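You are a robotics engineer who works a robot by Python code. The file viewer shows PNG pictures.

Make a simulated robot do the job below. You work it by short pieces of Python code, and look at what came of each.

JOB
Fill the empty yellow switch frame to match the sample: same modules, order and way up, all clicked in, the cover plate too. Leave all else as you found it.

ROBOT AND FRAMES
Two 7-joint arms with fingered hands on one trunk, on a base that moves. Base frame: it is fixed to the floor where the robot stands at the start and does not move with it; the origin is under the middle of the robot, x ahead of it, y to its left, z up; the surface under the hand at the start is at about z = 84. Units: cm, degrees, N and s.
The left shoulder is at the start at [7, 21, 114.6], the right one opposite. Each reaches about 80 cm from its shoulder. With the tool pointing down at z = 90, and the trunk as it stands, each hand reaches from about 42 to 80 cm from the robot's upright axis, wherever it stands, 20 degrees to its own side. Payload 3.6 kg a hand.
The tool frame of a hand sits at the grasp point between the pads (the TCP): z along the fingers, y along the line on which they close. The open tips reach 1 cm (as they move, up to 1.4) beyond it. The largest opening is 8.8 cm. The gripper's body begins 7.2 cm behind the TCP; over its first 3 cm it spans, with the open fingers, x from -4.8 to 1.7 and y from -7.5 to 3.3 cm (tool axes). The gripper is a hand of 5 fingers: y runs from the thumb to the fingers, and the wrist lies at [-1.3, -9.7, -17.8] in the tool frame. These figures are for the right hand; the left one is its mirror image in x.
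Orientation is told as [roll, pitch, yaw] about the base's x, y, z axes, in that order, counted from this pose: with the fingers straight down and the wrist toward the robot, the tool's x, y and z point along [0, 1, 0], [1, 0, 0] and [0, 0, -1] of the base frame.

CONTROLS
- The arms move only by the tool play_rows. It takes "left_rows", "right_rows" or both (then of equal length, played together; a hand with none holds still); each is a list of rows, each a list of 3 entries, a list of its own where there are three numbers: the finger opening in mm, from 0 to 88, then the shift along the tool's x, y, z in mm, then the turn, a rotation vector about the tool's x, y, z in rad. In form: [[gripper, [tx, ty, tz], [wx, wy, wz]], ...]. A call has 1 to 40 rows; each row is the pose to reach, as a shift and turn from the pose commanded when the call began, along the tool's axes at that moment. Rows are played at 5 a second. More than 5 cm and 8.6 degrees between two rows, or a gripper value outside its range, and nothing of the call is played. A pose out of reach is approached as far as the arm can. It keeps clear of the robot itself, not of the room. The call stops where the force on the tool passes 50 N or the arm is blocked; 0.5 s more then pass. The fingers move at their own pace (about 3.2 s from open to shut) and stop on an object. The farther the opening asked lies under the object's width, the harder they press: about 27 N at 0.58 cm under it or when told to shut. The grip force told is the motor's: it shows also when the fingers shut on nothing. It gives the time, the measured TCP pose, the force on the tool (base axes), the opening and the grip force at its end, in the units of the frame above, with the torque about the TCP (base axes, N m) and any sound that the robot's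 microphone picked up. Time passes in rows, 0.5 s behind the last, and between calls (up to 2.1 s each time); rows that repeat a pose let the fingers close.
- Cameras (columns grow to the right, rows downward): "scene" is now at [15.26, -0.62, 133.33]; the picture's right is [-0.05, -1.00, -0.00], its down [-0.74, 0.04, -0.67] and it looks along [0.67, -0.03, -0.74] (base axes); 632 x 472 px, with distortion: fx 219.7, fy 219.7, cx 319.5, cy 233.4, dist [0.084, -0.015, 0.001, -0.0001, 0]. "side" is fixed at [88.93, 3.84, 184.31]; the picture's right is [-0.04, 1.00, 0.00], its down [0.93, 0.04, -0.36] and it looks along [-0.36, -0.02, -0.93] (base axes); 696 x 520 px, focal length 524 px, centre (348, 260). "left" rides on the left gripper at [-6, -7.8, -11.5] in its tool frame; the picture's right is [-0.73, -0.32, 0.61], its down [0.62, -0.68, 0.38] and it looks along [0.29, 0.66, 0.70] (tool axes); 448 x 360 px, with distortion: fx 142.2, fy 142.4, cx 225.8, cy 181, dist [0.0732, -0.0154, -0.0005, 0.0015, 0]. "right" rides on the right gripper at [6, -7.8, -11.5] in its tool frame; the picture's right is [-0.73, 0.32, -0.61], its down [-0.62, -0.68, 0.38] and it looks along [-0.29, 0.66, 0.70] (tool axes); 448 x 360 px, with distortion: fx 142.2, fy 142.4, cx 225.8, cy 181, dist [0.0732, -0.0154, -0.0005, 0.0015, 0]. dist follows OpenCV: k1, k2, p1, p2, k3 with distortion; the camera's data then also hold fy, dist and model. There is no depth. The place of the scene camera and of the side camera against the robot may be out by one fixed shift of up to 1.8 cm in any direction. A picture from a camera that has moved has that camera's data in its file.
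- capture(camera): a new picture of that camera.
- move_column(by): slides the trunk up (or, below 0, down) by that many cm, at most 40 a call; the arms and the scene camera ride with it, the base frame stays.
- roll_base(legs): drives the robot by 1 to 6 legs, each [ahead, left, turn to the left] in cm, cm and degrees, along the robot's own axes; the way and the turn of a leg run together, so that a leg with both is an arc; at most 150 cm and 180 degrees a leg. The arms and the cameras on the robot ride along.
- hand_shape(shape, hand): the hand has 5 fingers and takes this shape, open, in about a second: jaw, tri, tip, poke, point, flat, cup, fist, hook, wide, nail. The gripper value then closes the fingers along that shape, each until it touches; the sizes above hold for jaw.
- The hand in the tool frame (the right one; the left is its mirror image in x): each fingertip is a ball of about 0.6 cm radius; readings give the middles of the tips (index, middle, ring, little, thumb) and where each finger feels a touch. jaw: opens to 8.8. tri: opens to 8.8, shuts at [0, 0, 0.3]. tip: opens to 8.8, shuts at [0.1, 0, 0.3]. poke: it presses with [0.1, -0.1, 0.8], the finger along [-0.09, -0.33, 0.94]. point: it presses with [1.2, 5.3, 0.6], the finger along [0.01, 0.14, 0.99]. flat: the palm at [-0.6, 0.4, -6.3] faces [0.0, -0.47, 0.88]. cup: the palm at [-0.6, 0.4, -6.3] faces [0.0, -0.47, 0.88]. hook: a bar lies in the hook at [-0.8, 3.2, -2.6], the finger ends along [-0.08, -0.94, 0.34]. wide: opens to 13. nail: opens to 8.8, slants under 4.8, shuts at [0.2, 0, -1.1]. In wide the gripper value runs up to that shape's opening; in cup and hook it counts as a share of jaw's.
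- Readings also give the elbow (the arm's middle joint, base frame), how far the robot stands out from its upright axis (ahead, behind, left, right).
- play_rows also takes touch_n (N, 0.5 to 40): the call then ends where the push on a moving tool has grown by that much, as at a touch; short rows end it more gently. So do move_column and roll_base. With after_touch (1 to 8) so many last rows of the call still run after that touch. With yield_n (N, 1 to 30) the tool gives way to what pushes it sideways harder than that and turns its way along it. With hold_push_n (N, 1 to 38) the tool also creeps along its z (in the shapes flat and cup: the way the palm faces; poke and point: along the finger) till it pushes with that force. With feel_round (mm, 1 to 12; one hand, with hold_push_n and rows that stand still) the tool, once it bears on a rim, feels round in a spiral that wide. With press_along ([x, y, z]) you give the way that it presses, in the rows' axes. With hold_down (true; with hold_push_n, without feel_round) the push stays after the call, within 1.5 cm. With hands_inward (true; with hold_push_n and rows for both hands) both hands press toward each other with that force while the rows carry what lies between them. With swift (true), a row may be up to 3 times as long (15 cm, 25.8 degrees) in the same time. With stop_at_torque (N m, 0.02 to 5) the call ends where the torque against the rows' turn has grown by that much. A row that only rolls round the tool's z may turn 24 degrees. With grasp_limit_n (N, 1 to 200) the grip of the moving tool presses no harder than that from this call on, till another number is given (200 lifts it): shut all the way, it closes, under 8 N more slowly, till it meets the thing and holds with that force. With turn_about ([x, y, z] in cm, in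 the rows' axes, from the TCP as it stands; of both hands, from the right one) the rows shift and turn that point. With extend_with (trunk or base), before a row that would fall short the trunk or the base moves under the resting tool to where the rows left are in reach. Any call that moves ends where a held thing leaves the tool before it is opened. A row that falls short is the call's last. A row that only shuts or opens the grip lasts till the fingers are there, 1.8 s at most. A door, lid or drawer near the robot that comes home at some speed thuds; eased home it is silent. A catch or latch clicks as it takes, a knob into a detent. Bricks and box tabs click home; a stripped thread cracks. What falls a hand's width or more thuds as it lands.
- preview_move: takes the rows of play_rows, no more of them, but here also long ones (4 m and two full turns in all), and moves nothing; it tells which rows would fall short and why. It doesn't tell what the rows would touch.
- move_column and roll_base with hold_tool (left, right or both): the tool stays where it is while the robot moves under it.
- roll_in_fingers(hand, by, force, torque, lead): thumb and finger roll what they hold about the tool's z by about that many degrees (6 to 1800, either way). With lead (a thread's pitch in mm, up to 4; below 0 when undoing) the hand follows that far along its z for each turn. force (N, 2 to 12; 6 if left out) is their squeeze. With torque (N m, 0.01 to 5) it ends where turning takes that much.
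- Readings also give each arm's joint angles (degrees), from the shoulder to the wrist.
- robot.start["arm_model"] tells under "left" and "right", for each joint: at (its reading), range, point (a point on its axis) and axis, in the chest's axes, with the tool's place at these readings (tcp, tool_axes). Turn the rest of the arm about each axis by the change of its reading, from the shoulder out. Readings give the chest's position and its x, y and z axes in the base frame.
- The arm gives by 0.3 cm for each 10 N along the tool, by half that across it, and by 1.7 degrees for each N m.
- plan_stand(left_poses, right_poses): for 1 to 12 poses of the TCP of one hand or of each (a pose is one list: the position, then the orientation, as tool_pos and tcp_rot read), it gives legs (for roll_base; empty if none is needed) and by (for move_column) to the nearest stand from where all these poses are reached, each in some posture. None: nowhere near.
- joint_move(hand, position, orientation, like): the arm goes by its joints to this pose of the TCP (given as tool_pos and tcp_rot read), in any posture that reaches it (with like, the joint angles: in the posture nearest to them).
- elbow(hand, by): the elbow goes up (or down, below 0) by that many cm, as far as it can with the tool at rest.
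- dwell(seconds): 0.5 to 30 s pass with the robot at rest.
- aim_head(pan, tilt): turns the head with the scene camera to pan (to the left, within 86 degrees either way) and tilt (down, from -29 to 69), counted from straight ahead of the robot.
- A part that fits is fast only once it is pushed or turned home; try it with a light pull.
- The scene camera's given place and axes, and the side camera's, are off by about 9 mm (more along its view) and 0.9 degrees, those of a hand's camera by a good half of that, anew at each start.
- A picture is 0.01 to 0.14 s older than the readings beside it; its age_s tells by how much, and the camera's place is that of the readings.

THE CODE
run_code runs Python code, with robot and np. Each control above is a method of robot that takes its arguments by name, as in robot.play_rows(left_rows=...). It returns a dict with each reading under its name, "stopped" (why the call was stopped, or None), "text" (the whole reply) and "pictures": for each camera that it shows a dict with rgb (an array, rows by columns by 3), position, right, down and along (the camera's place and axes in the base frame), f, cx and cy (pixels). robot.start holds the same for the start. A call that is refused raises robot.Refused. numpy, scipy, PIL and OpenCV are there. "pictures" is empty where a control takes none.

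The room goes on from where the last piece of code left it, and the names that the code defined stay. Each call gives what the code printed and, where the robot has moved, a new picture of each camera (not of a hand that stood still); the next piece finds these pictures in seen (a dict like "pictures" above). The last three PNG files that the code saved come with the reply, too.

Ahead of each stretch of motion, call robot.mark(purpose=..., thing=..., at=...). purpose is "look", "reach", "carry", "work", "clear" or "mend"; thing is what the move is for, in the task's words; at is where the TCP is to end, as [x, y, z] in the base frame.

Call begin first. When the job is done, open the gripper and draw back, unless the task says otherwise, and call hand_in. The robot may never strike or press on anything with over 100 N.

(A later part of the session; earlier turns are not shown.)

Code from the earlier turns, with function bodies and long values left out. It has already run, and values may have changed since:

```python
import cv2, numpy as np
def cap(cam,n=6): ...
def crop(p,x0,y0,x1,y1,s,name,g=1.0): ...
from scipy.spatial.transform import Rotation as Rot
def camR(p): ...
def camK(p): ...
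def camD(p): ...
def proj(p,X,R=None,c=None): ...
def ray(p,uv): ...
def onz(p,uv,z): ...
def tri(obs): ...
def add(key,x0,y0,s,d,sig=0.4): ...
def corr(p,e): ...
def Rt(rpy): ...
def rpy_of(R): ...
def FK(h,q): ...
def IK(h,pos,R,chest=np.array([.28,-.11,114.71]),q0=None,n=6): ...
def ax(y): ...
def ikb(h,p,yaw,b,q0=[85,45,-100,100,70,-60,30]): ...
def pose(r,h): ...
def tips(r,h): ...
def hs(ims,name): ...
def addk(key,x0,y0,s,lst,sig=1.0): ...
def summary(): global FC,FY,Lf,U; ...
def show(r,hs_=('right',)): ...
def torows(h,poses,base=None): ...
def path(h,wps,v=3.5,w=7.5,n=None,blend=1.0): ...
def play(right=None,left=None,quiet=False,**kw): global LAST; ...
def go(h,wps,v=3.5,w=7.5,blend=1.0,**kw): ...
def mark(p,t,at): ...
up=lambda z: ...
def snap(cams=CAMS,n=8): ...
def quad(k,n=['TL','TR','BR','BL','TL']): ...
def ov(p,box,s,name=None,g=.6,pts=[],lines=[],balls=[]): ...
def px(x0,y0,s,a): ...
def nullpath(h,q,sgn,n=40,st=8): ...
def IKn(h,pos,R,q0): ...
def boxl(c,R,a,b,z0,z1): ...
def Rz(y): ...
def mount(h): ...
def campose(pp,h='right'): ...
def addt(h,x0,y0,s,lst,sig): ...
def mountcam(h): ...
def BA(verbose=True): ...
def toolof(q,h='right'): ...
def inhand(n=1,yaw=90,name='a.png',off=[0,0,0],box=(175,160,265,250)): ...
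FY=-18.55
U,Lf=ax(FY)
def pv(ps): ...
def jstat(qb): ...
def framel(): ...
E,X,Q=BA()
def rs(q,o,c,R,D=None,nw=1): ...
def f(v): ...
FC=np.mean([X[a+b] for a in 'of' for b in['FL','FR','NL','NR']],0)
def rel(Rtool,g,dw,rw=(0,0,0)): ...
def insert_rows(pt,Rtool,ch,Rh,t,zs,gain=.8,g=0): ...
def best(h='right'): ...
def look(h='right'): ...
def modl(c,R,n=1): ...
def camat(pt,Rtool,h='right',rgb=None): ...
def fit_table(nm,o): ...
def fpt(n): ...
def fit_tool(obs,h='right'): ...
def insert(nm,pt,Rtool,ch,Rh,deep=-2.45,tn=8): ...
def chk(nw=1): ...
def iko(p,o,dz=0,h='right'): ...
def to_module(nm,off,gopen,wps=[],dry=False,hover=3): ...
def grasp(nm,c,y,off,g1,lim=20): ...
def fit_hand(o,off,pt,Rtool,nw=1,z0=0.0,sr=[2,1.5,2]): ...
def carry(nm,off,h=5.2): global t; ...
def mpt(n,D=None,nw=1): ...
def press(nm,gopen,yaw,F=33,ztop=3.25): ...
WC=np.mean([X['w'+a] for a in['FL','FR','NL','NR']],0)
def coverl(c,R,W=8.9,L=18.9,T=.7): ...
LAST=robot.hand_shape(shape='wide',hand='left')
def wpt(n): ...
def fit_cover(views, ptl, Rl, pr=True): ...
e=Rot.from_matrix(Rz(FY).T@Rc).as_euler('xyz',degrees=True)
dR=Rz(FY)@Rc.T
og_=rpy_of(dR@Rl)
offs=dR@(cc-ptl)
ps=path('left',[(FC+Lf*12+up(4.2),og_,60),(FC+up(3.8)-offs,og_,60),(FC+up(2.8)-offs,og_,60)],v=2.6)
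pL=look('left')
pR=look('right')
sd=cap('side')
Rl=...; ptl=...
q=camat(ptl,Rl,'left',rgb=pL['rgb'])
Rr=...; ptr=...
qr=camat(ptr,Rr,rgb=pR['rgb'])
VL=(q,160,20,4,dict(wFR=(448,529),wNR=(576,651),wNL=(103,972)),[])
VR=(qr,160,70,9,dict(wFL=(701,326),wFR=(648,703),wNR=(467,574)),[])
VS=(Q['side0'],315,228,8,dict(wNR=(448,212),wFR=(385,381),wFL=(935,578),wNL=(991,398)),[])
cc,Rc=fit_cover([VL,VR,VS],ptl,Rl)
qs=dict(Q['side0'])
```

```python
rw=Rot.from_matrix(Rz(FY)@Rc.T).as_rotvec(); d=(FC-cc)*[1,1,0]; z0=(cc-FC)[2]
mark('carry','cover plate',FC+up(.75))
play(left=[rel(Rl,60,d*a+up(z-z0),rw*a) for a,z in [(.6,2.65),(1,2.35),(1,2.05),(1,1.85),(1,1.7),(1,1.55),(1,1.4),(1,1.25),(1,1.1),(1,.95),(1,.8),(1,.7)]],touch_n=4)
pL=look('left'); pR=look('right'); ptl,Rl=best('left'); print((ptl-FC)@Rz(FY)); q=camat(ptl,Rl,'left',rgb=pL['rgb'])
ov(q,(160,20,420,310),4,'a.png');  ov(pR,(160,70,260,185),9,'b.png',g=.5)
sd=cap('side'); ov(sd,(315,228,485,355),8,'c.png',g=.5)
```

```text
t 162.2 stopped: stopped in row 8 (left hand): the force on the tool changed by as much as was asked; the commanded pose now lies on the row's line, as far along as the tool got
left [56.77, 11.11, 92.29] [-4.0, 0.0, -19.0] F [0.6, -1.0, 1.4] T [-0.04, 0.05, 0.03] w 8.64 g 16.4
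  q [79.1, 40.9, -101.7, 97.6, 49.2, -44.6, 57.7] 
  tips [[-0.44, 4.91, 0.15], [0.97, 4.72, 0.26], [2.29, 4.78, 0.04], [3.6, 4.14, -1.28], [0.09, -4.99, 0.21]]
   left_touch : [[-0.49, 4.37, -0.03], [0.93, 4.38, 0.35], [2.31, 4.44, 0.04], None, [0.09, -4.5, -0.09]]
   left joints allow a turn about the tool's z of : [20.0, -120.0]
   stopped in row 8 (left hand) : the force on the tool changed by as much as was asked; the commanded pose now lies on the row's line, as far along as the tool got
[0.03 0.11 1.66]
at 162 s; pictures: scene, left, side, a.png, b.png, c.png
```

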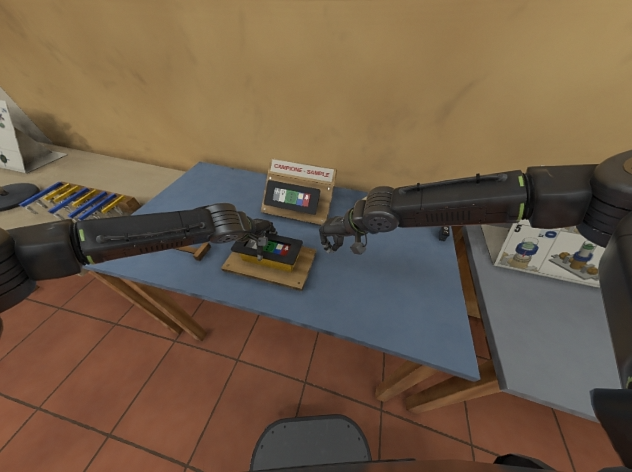

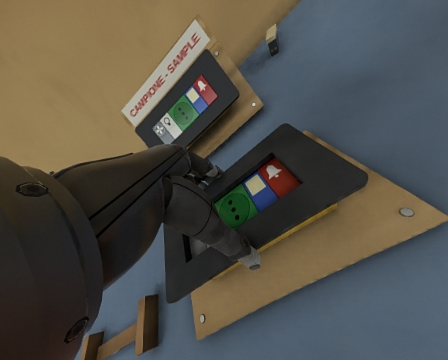

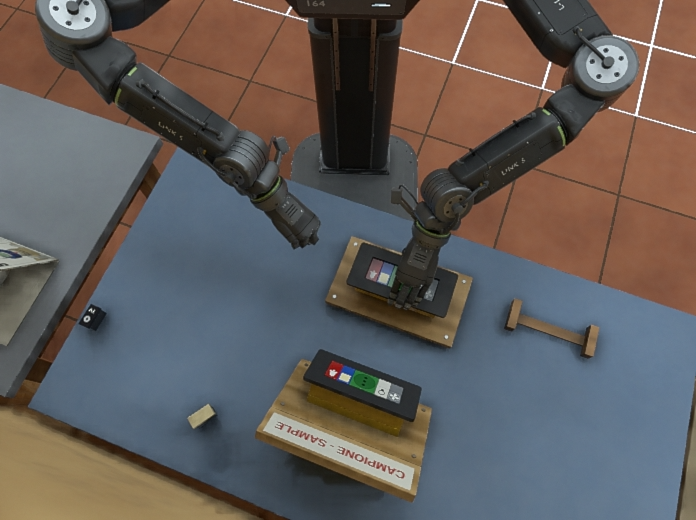

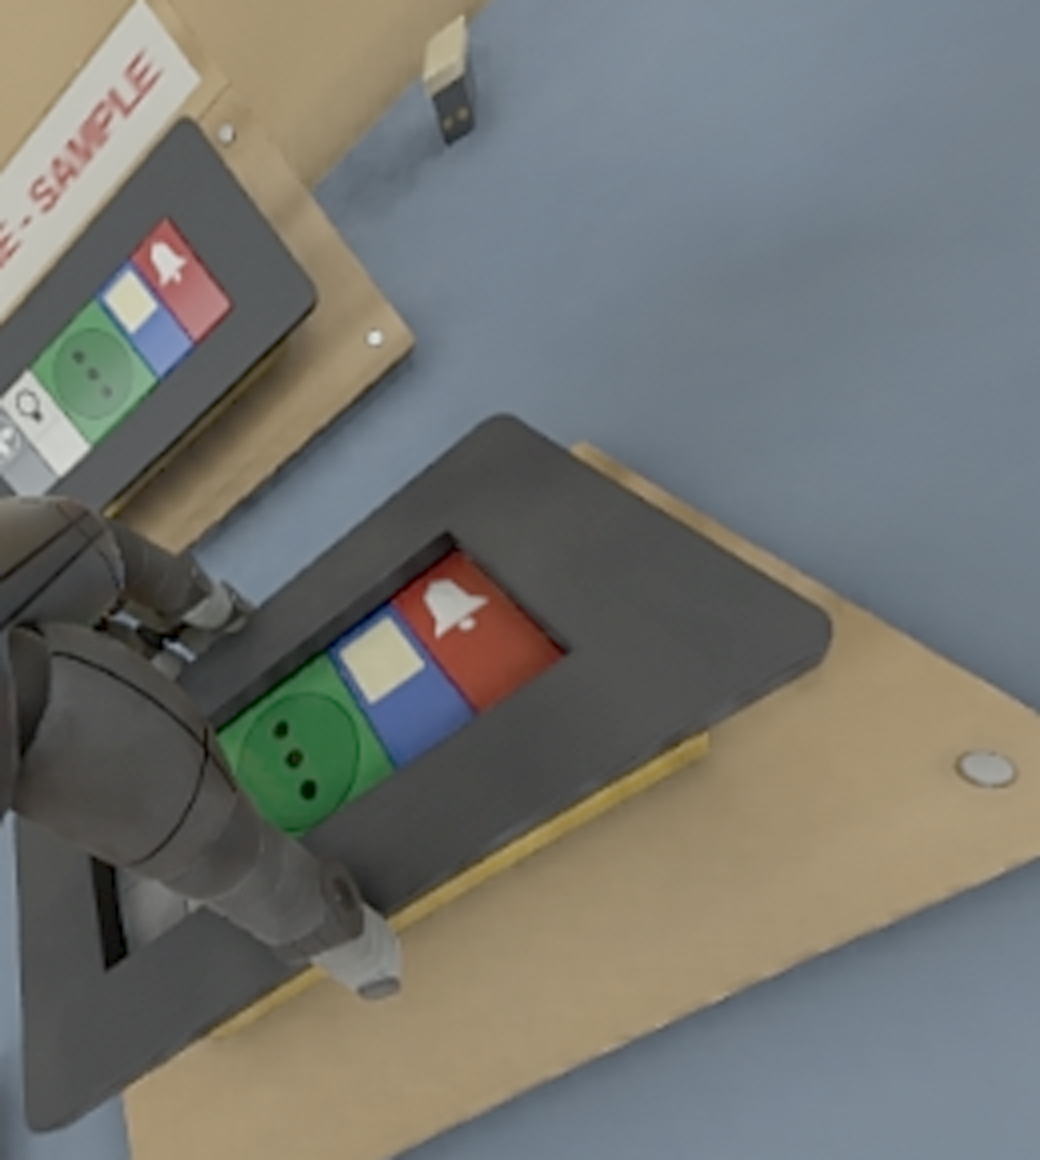

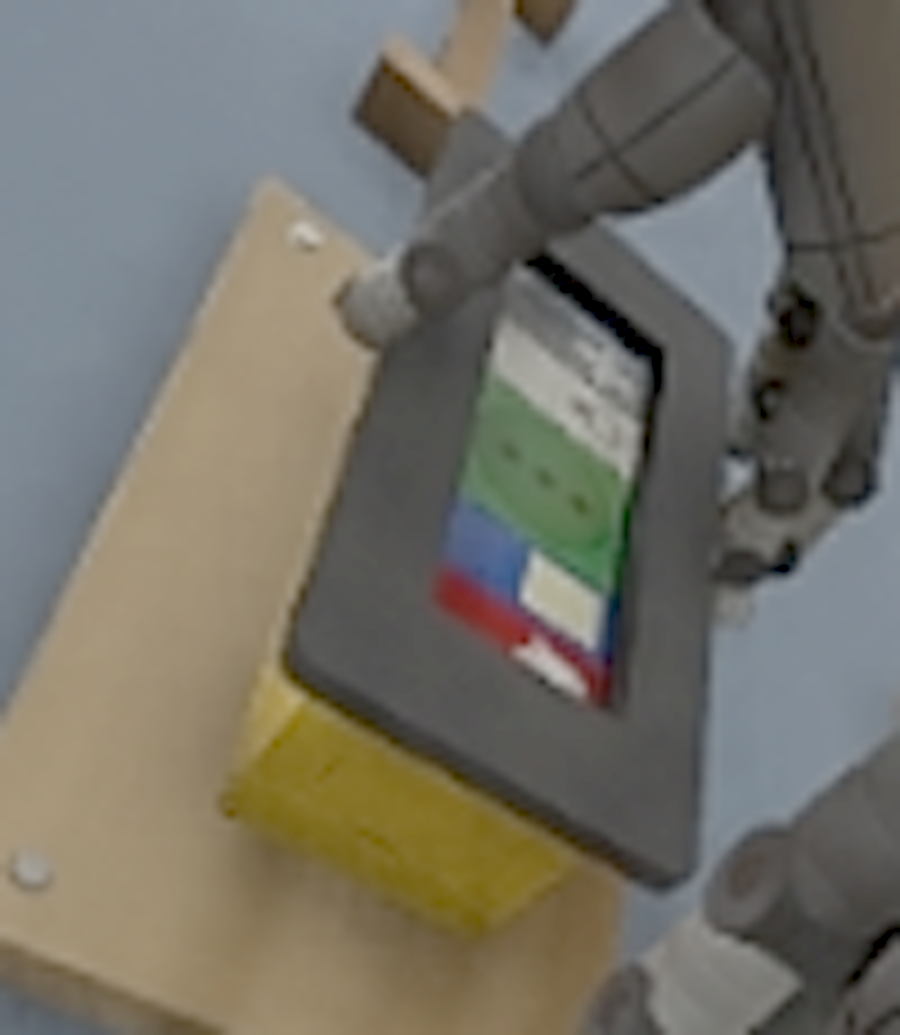

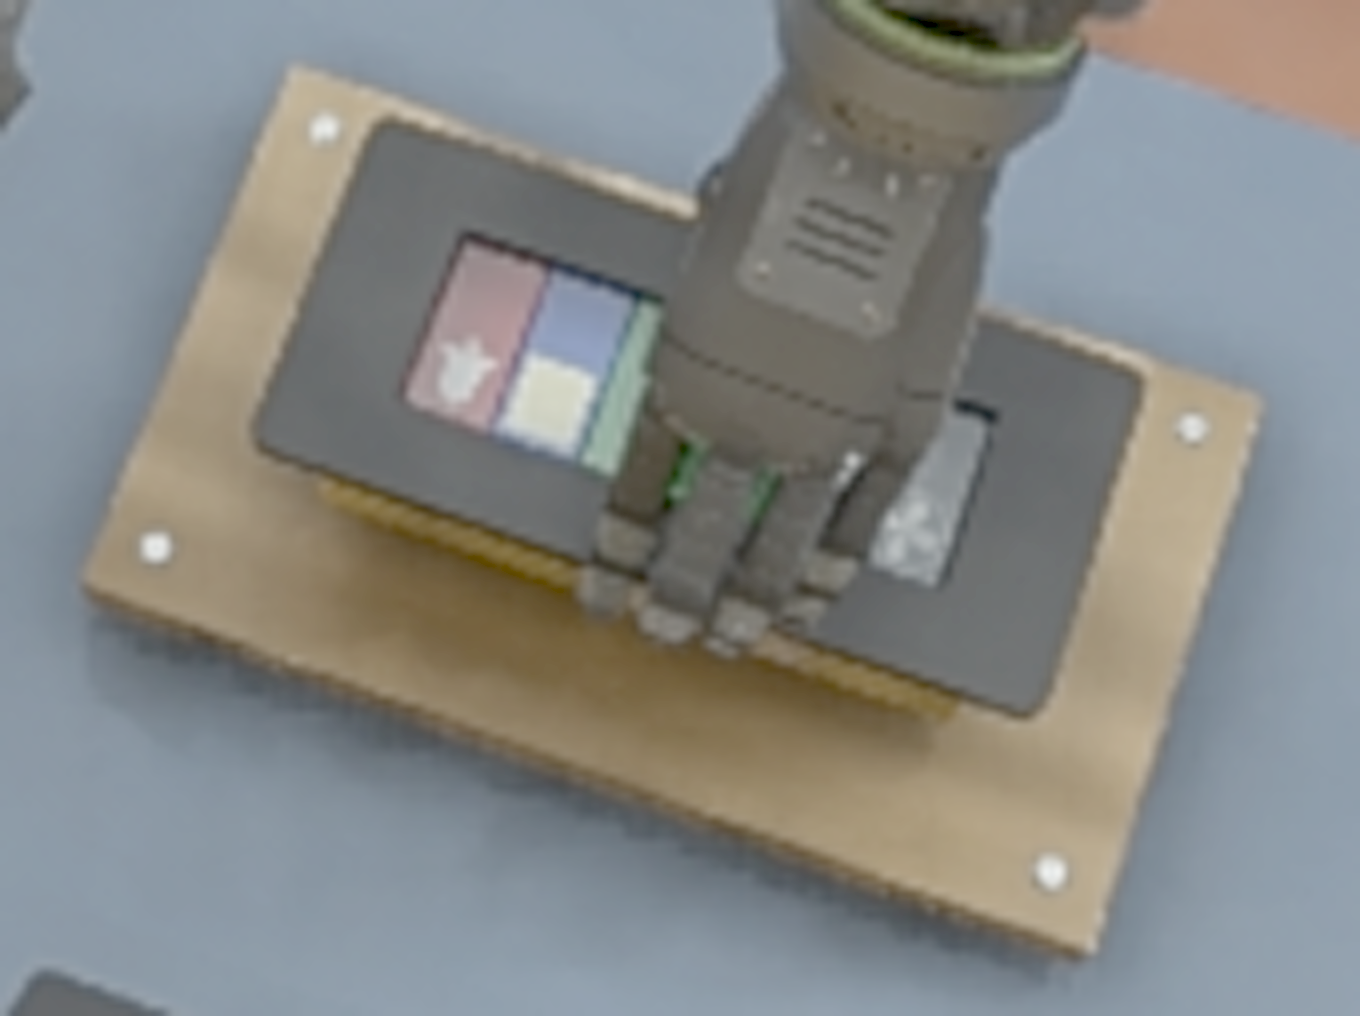

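```python
ptl,Rl=fit_tool([(160,20,4,dict(sNR=(987,768),mNR=(375,338),mFR=(227,132),gc=(294,758))),(0,0,1,dict(sNL=(202.7,318.7)))],'left'); q=camat(ptl,Rl,'left',rgb=pL['rgb'])
VL=(q,160,20,4,dict(wFR=(448,530),wNR=(574,651),wNL=(106,974)),[])
VR=(qr,160,70,9,dict(wFL=(665,346),wFR=(617,720),wNR=(431,594)),[])
VS=(Q['side0'],315,228,8,dict(wNR=(464,228),wFR=(400,397),wFL=(945,590),wNL=(1002,411)),[])
fit_cover([VL,VR],ptl,Rl); fit_cover([VS,VR],ptl,Rl)
cc,Rc=fit_cover([VL,VR,VS],ptl,Rl)
ov(pL,(175,140,315,275),8,'a.png',g=.45)
sc=cap('scene'); ov(sc,(225,225,310,275),14,'b.png',g=.5)
```

```text
tool corr [-0.11 -0.02  0.09 -0.03 -0.05  0.01] res [ 0.07  0.13  0.1  -0.04 -0.52 -0.03  0.3  -0.15 -0.18  0.01]
in hand [-0.01  0.02  0.01  0.05  3.74 -0.78] res [ 0.35 -0.06  0.15  0.06 -0.47  0.16 -0.41  0.33  0.62 -0.8   0.08  0.46]
vs frame [-0.05  0.04  1.74] [-0.31  0.05  0.31]
in hand [ 0.03  0.05 -0.01  1.55  4.35 -0.68] res [ 0.47  0.01  0.35 -0.33 -0.29 -1.3   0.05  0.32  0.25  0.25 -0.13 -0.15  0.42  0.16]
vs frame [-0.01  0.08  1.75] [0.31 1.54 0.16]
in hand [ 0.    0.03  0.03  0.23  3.74 -0.79] res [ 0.13  0.32 -0.44  0.12 -0.48 -0.08 -0.47  0.57  0.56 -0.59  0.19  0.62  0.06 -0.09  0.1  -0.81 -0.52 -1.66 -0.54  0.37]
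vs frame [-0.03  0.06  1.72] [-0.3   0.24  0.31]
at 162 s; pictures: a.png, b.png
```

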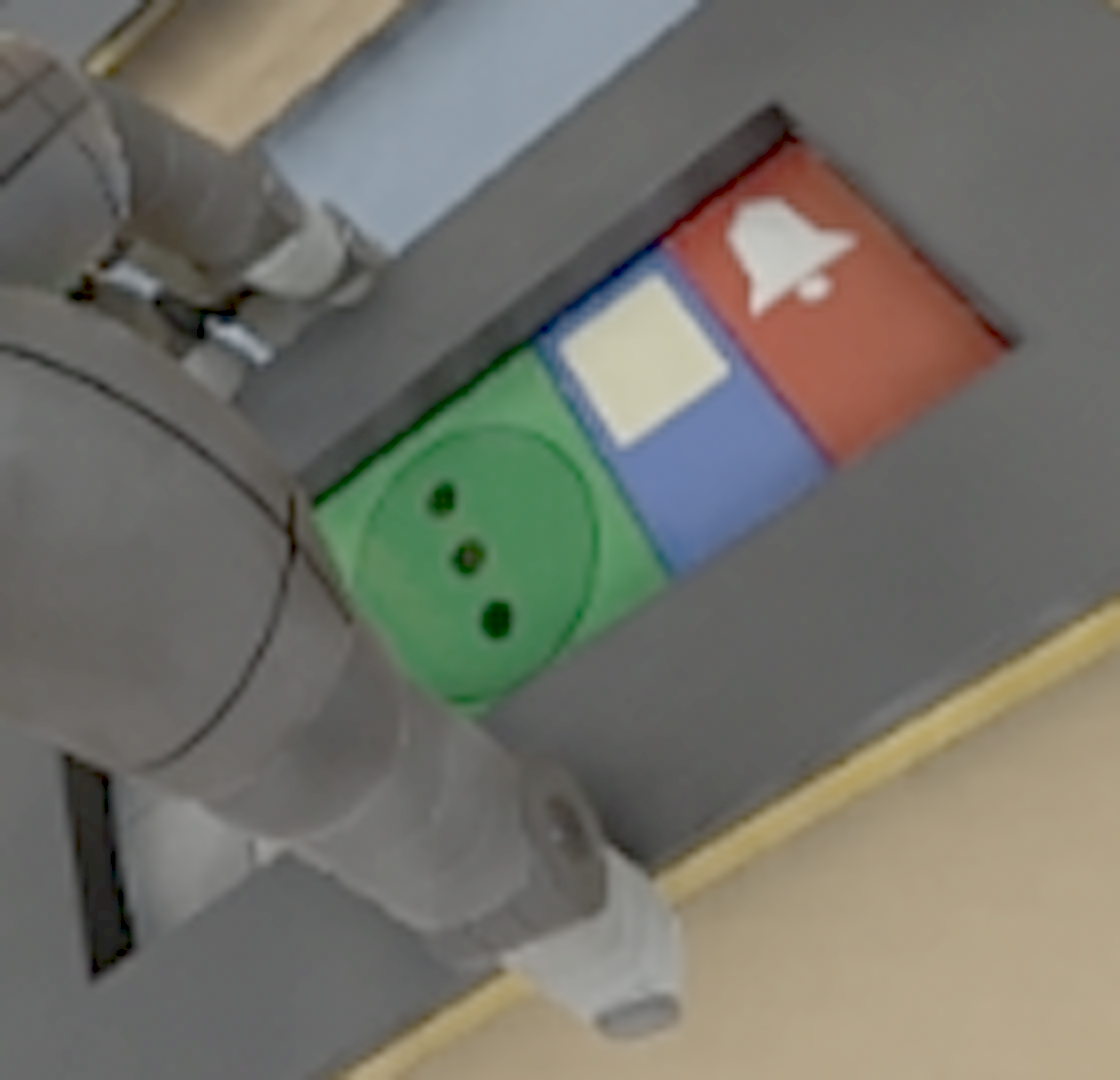

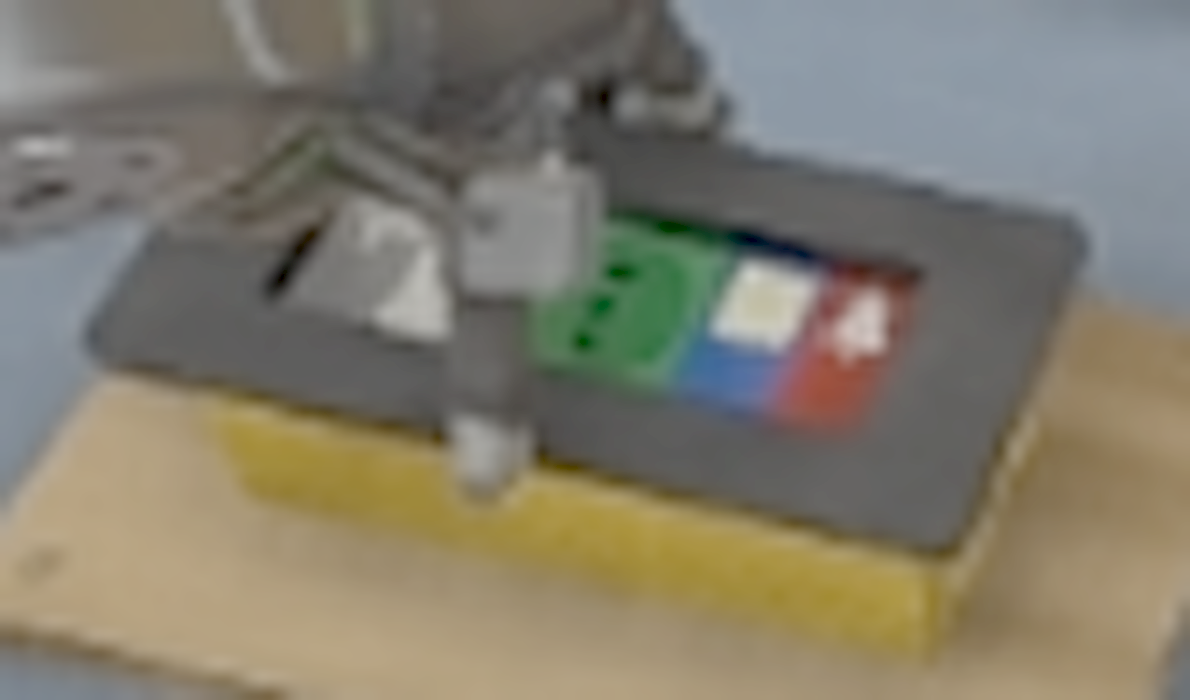

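```python
rw=np.radians([0,0,-.3]); d=-Lf*.09-U*.02
play(left=[rel(Rl,60,d+up(z),rw) for z in [.06,.03,-.1,-.25,-.4,-.55,-.7,-.85,-1.0]],touch_n=5)
pL=look('left'); pR=look('right'); ptl,Rl=best('left'); print((ptl-FC)@Rz(FY)); q=camat(ptl,Rl,'left',rgb=pL['rgb'])
ov(q,(160,20,420,310),4,'a.png');  ov(pR,(160,70,260,185),9,'b.png',g=.5)
sd=cap('side'); ov(sd,(315,228,485,355),8,'c.png',g=.5)
```

```text
t 164.4 stopped: None
left [56.72, 11.1, 91.48] [-4.1, -0.3, -19.0] F [-0.2, 1.6, 5.2] T [0.01, 0.04, -0.05] w 8.65 g 16.1
  q [77.8, 40.6, -101.6, 96.8, 47.8, -43.9, 58.2] 
  tips [[-0.44, 4.91, 0.15], [0.97, 4.72, 0.26], [2.29, 4.78, 0.04], [3.6, 4.14, -1.28], [0.04, -5.01, 0.09]]
   left_touch : [[-0.45, 4.46, 0.02], [0.82, 4.43, 0.35], [2.27, 4.39, 0.03], None, [0.0, -4.54, -0.13]]
   left joints allow a turn about the tool's z of : [20.0, -120.0]
[0.02 0.05 0.83]
at 164 s; pictures: scene, left, side, a.png, b.png, c.png
```

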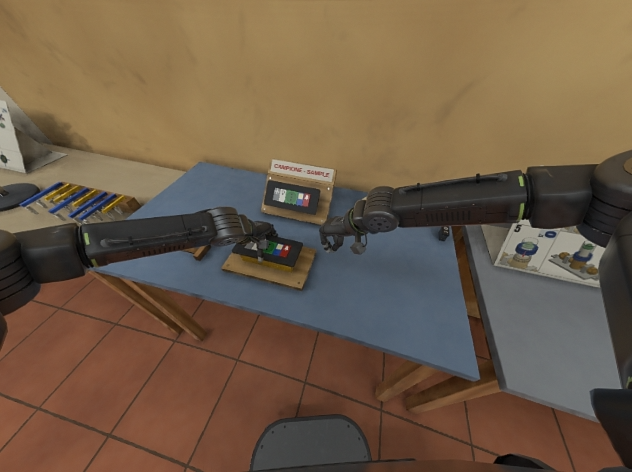

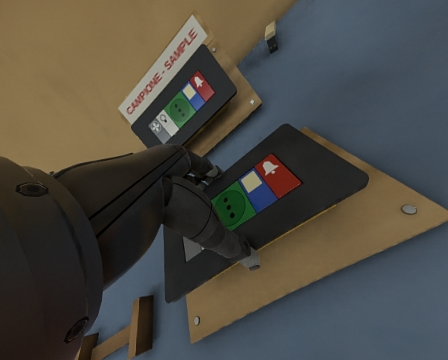

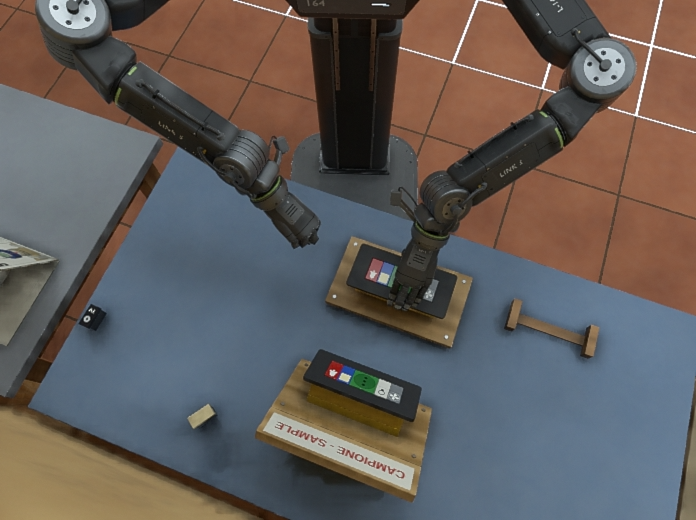

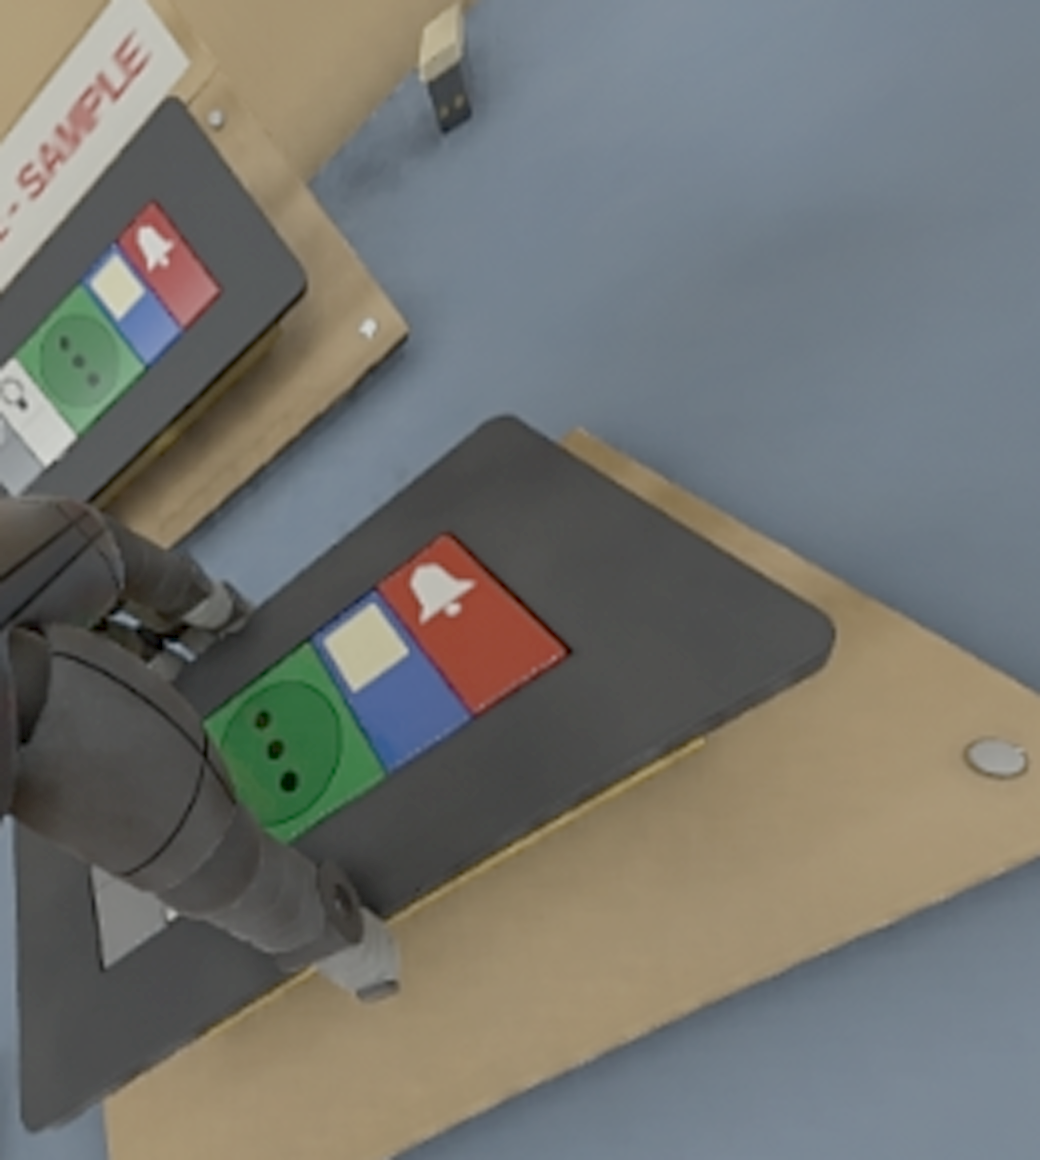

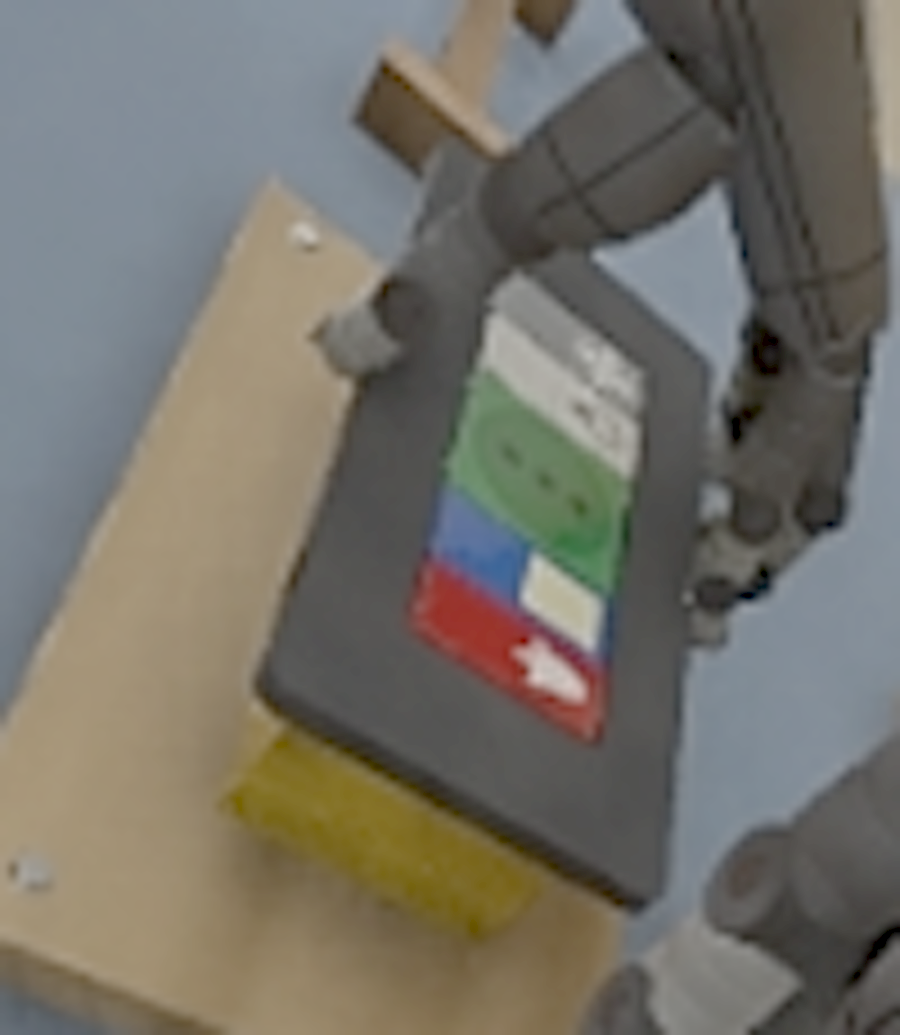

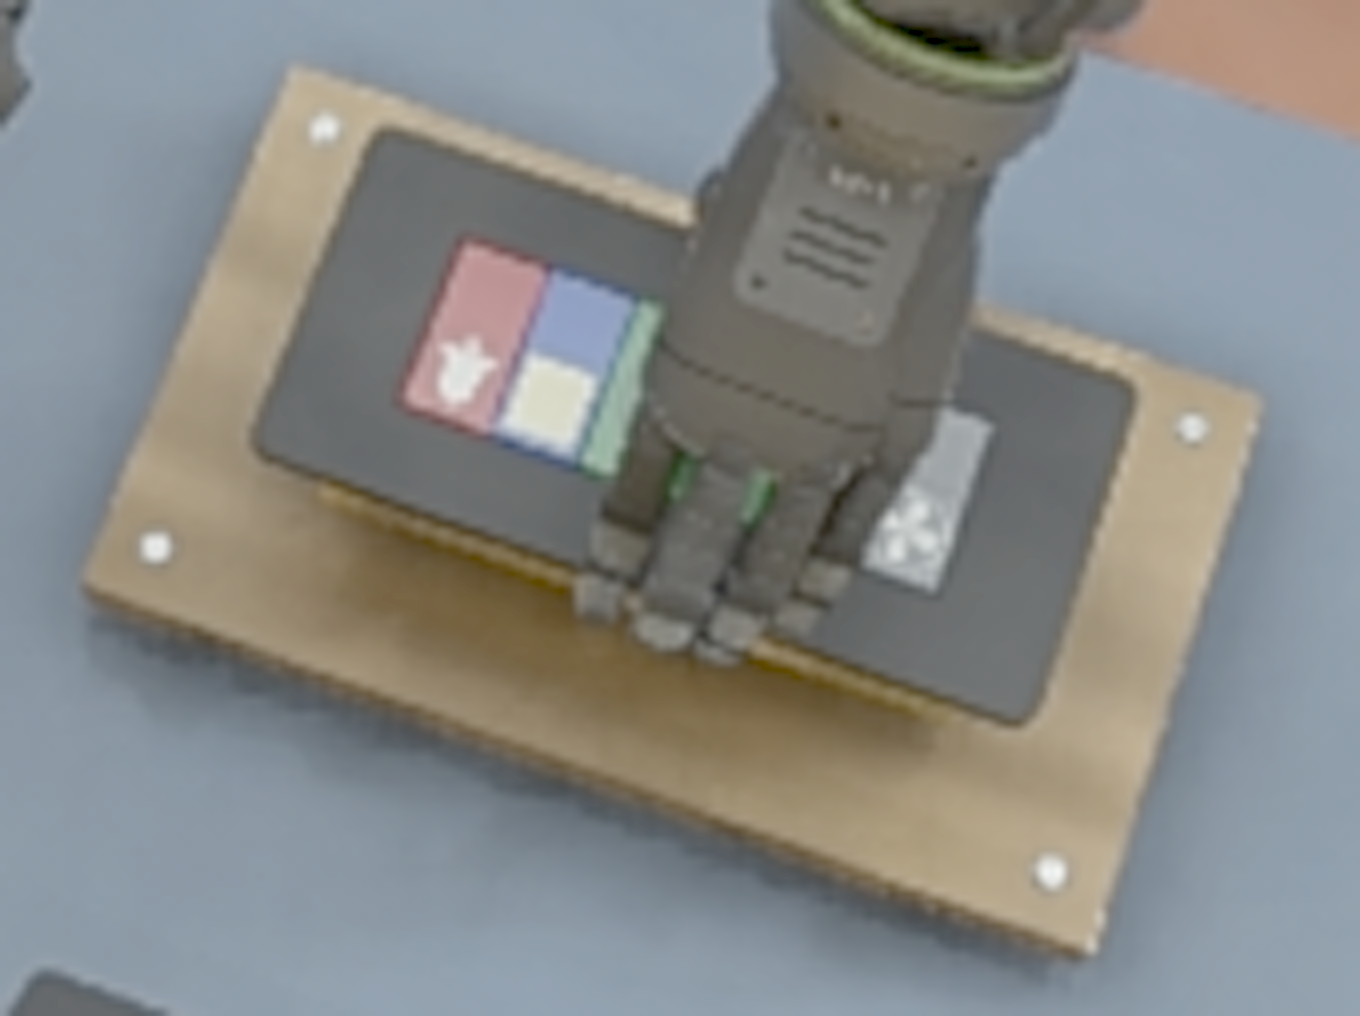

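```python
before=(pR['rgb'].copy(),sd['rgb'].copy())
mark('work','cover plate',FC+up(.6))
play(left=[rel(Rl,60,Lf*.04+up(-z)) for z in np.linspace(0,1.6,12)],touch_n=26,grasp_limit_n=25)
pL=look('left'); pR=look('right'); ptl,Rl=best('left'); print((ptl-FC)@Rz(FY)); q=camat(ptl,Rl,'left',rgb=pL['rgb'])
ov(q,(160,20,420,310),4,'a.png');  ov(pR,(160,70,260,185),9,'b.png',g=.5)
```

```text
t 167.5 stopped: stopped in row 12 (left hand): the force on the tool changed by as much as was asked; the commanded pose now lies on the row's line, as far along as the tool got
left [56.83, 11.05, 91.35] [-4.2, 0.0, -19.2] F [-3.1, 0.5, 7.2] T [0.01, 0.15, -0.04] w 8.49 g 25.1
  q [77.5, 40.4, -101.2, 96.1, 48.7, -43.7, 56.9] 
  tips [[-0.49, 4.69, 0.31], [0.92, 4.58, 0.36], [2.29, 4.68, 0.08], [3.6, 4.14, -1.28], [0.04, -5.01, 0.09]]
   left_touch : [[-0.67, 4.28, -0.06], [0.84, 4.31, 0.3], [2.32, 4.34, 0.17], None, [0.03, -4.58, -0.09]]
   left joints allow a turn about the tool's z of : [20.0, -120.0]
   heard : snap
   stopped in row 12 (left hand) : the force on the tool changed by as much as was asked; the commanded pose now lies on the row's line, as far along as the tool got
[0.09 0.09 0.8 ]
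at 168 s; pictures: scene, side, a.png, b.png
```

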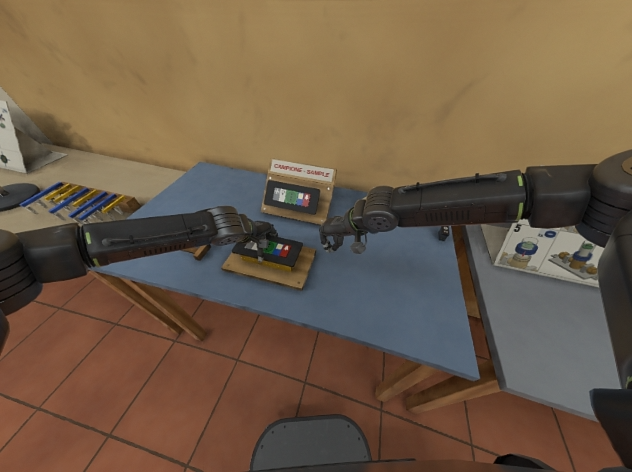

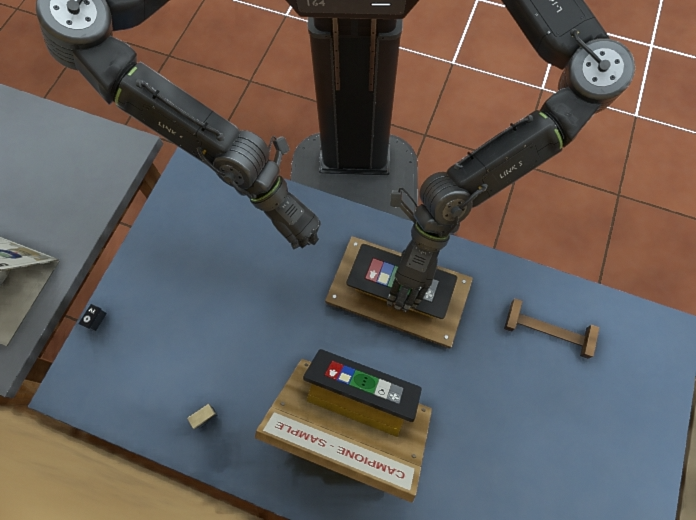

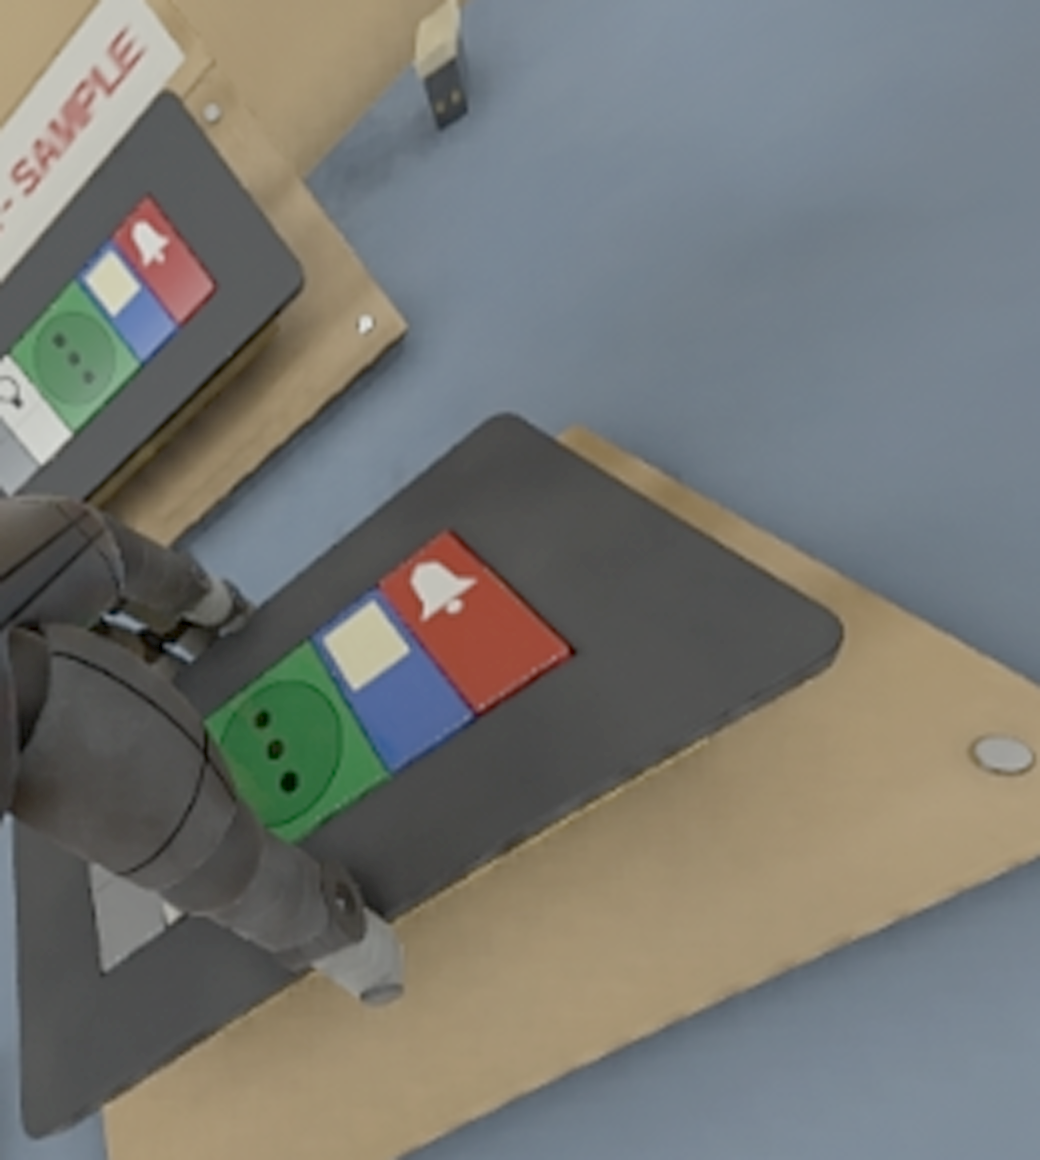

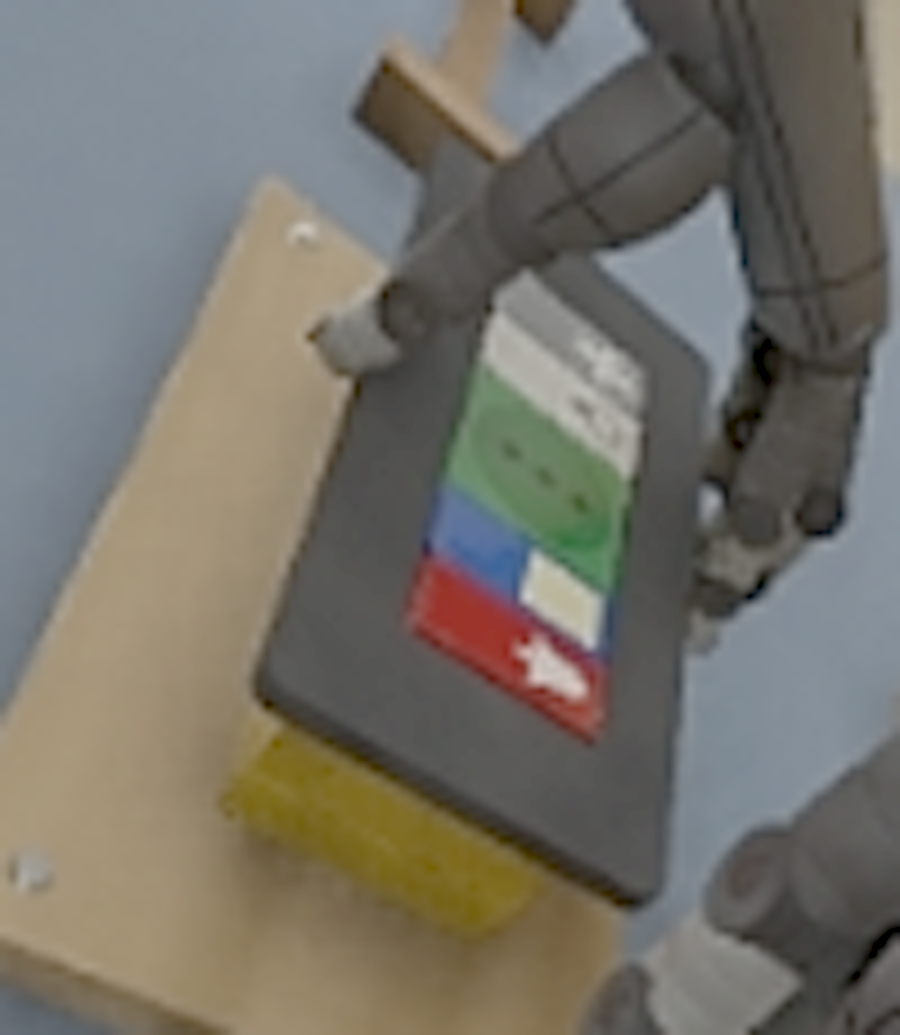

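```python
print(LAST['text'][-300:])
b_=pR['rgb'].copy(); bs=cap('scene')
mark('work','cover plate',FC+up(.9))
play(left=[rel(Rl,60,[-.04,0,z]) for z in [.15,.3,.45,.58,.58,.58]])
pL=look('left'); pR=look('right'); ptl,Rl=best('left'); print((ptl-FC)@Rz(FY))
ov(pL,(160,20,420,310),4,'a.png');  ov(pR,(160,70,260,185),9,'b.png',g=.5)
hs([ov(bs,(225,225,310,275),9,g=.5),ov(cap('scene'),(225,225,310,275),9,g=.5)],'c.png')
```

```text
.04, 124.65]
chest axes: [[1.0, -0.0001, -0.0018], [0.0001, 1.0, 0.0001], [0.0018, -0.0001, 1.0]]
head pan, tilt: [-3.0, 47.6]
heard: snap
stopped in row 12 (left hand): the force on the tool changed by as much as was asked; the commanded pose now lies on the row's line, as far along as the tool got
t 168.8 stopped: None
left [56.69, 11.16, 91.5] [-4.2, 0.1, -19.2] F [3.1, -1.9, -4.2] T [0.0, 0.17, -0.05] w 8.57 g 24.8
  q [77.6, 40.9, -101.0, 97.1, 48.6, -44.2, 57.1] 
  tips [[-0.44, 4.83, 0.33], [0.85, 4.7, 0.26], [2.27, 4.76, 0.06], [3.6, 4.14, -1.28], [-0.06, -4.89, 0.19]]
   left_mean force : [2.3, -2.0, -4.27]
   left_touch : [[-0.53, 4.37, 0.04], [0.87, 4.43, 0.27], [2.28, 4.46, 0.12], None, [-0.02, -4.45, -0.06]]
   right_mean force : [-0.16, 0.39, 0.16]
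   left joints allow a turn about the tool's z of : [20.0, -120.0]
[-0.04  0.03  0.86]
at 169 s; pictures: scene, side, a.png, b.png, c.png
```

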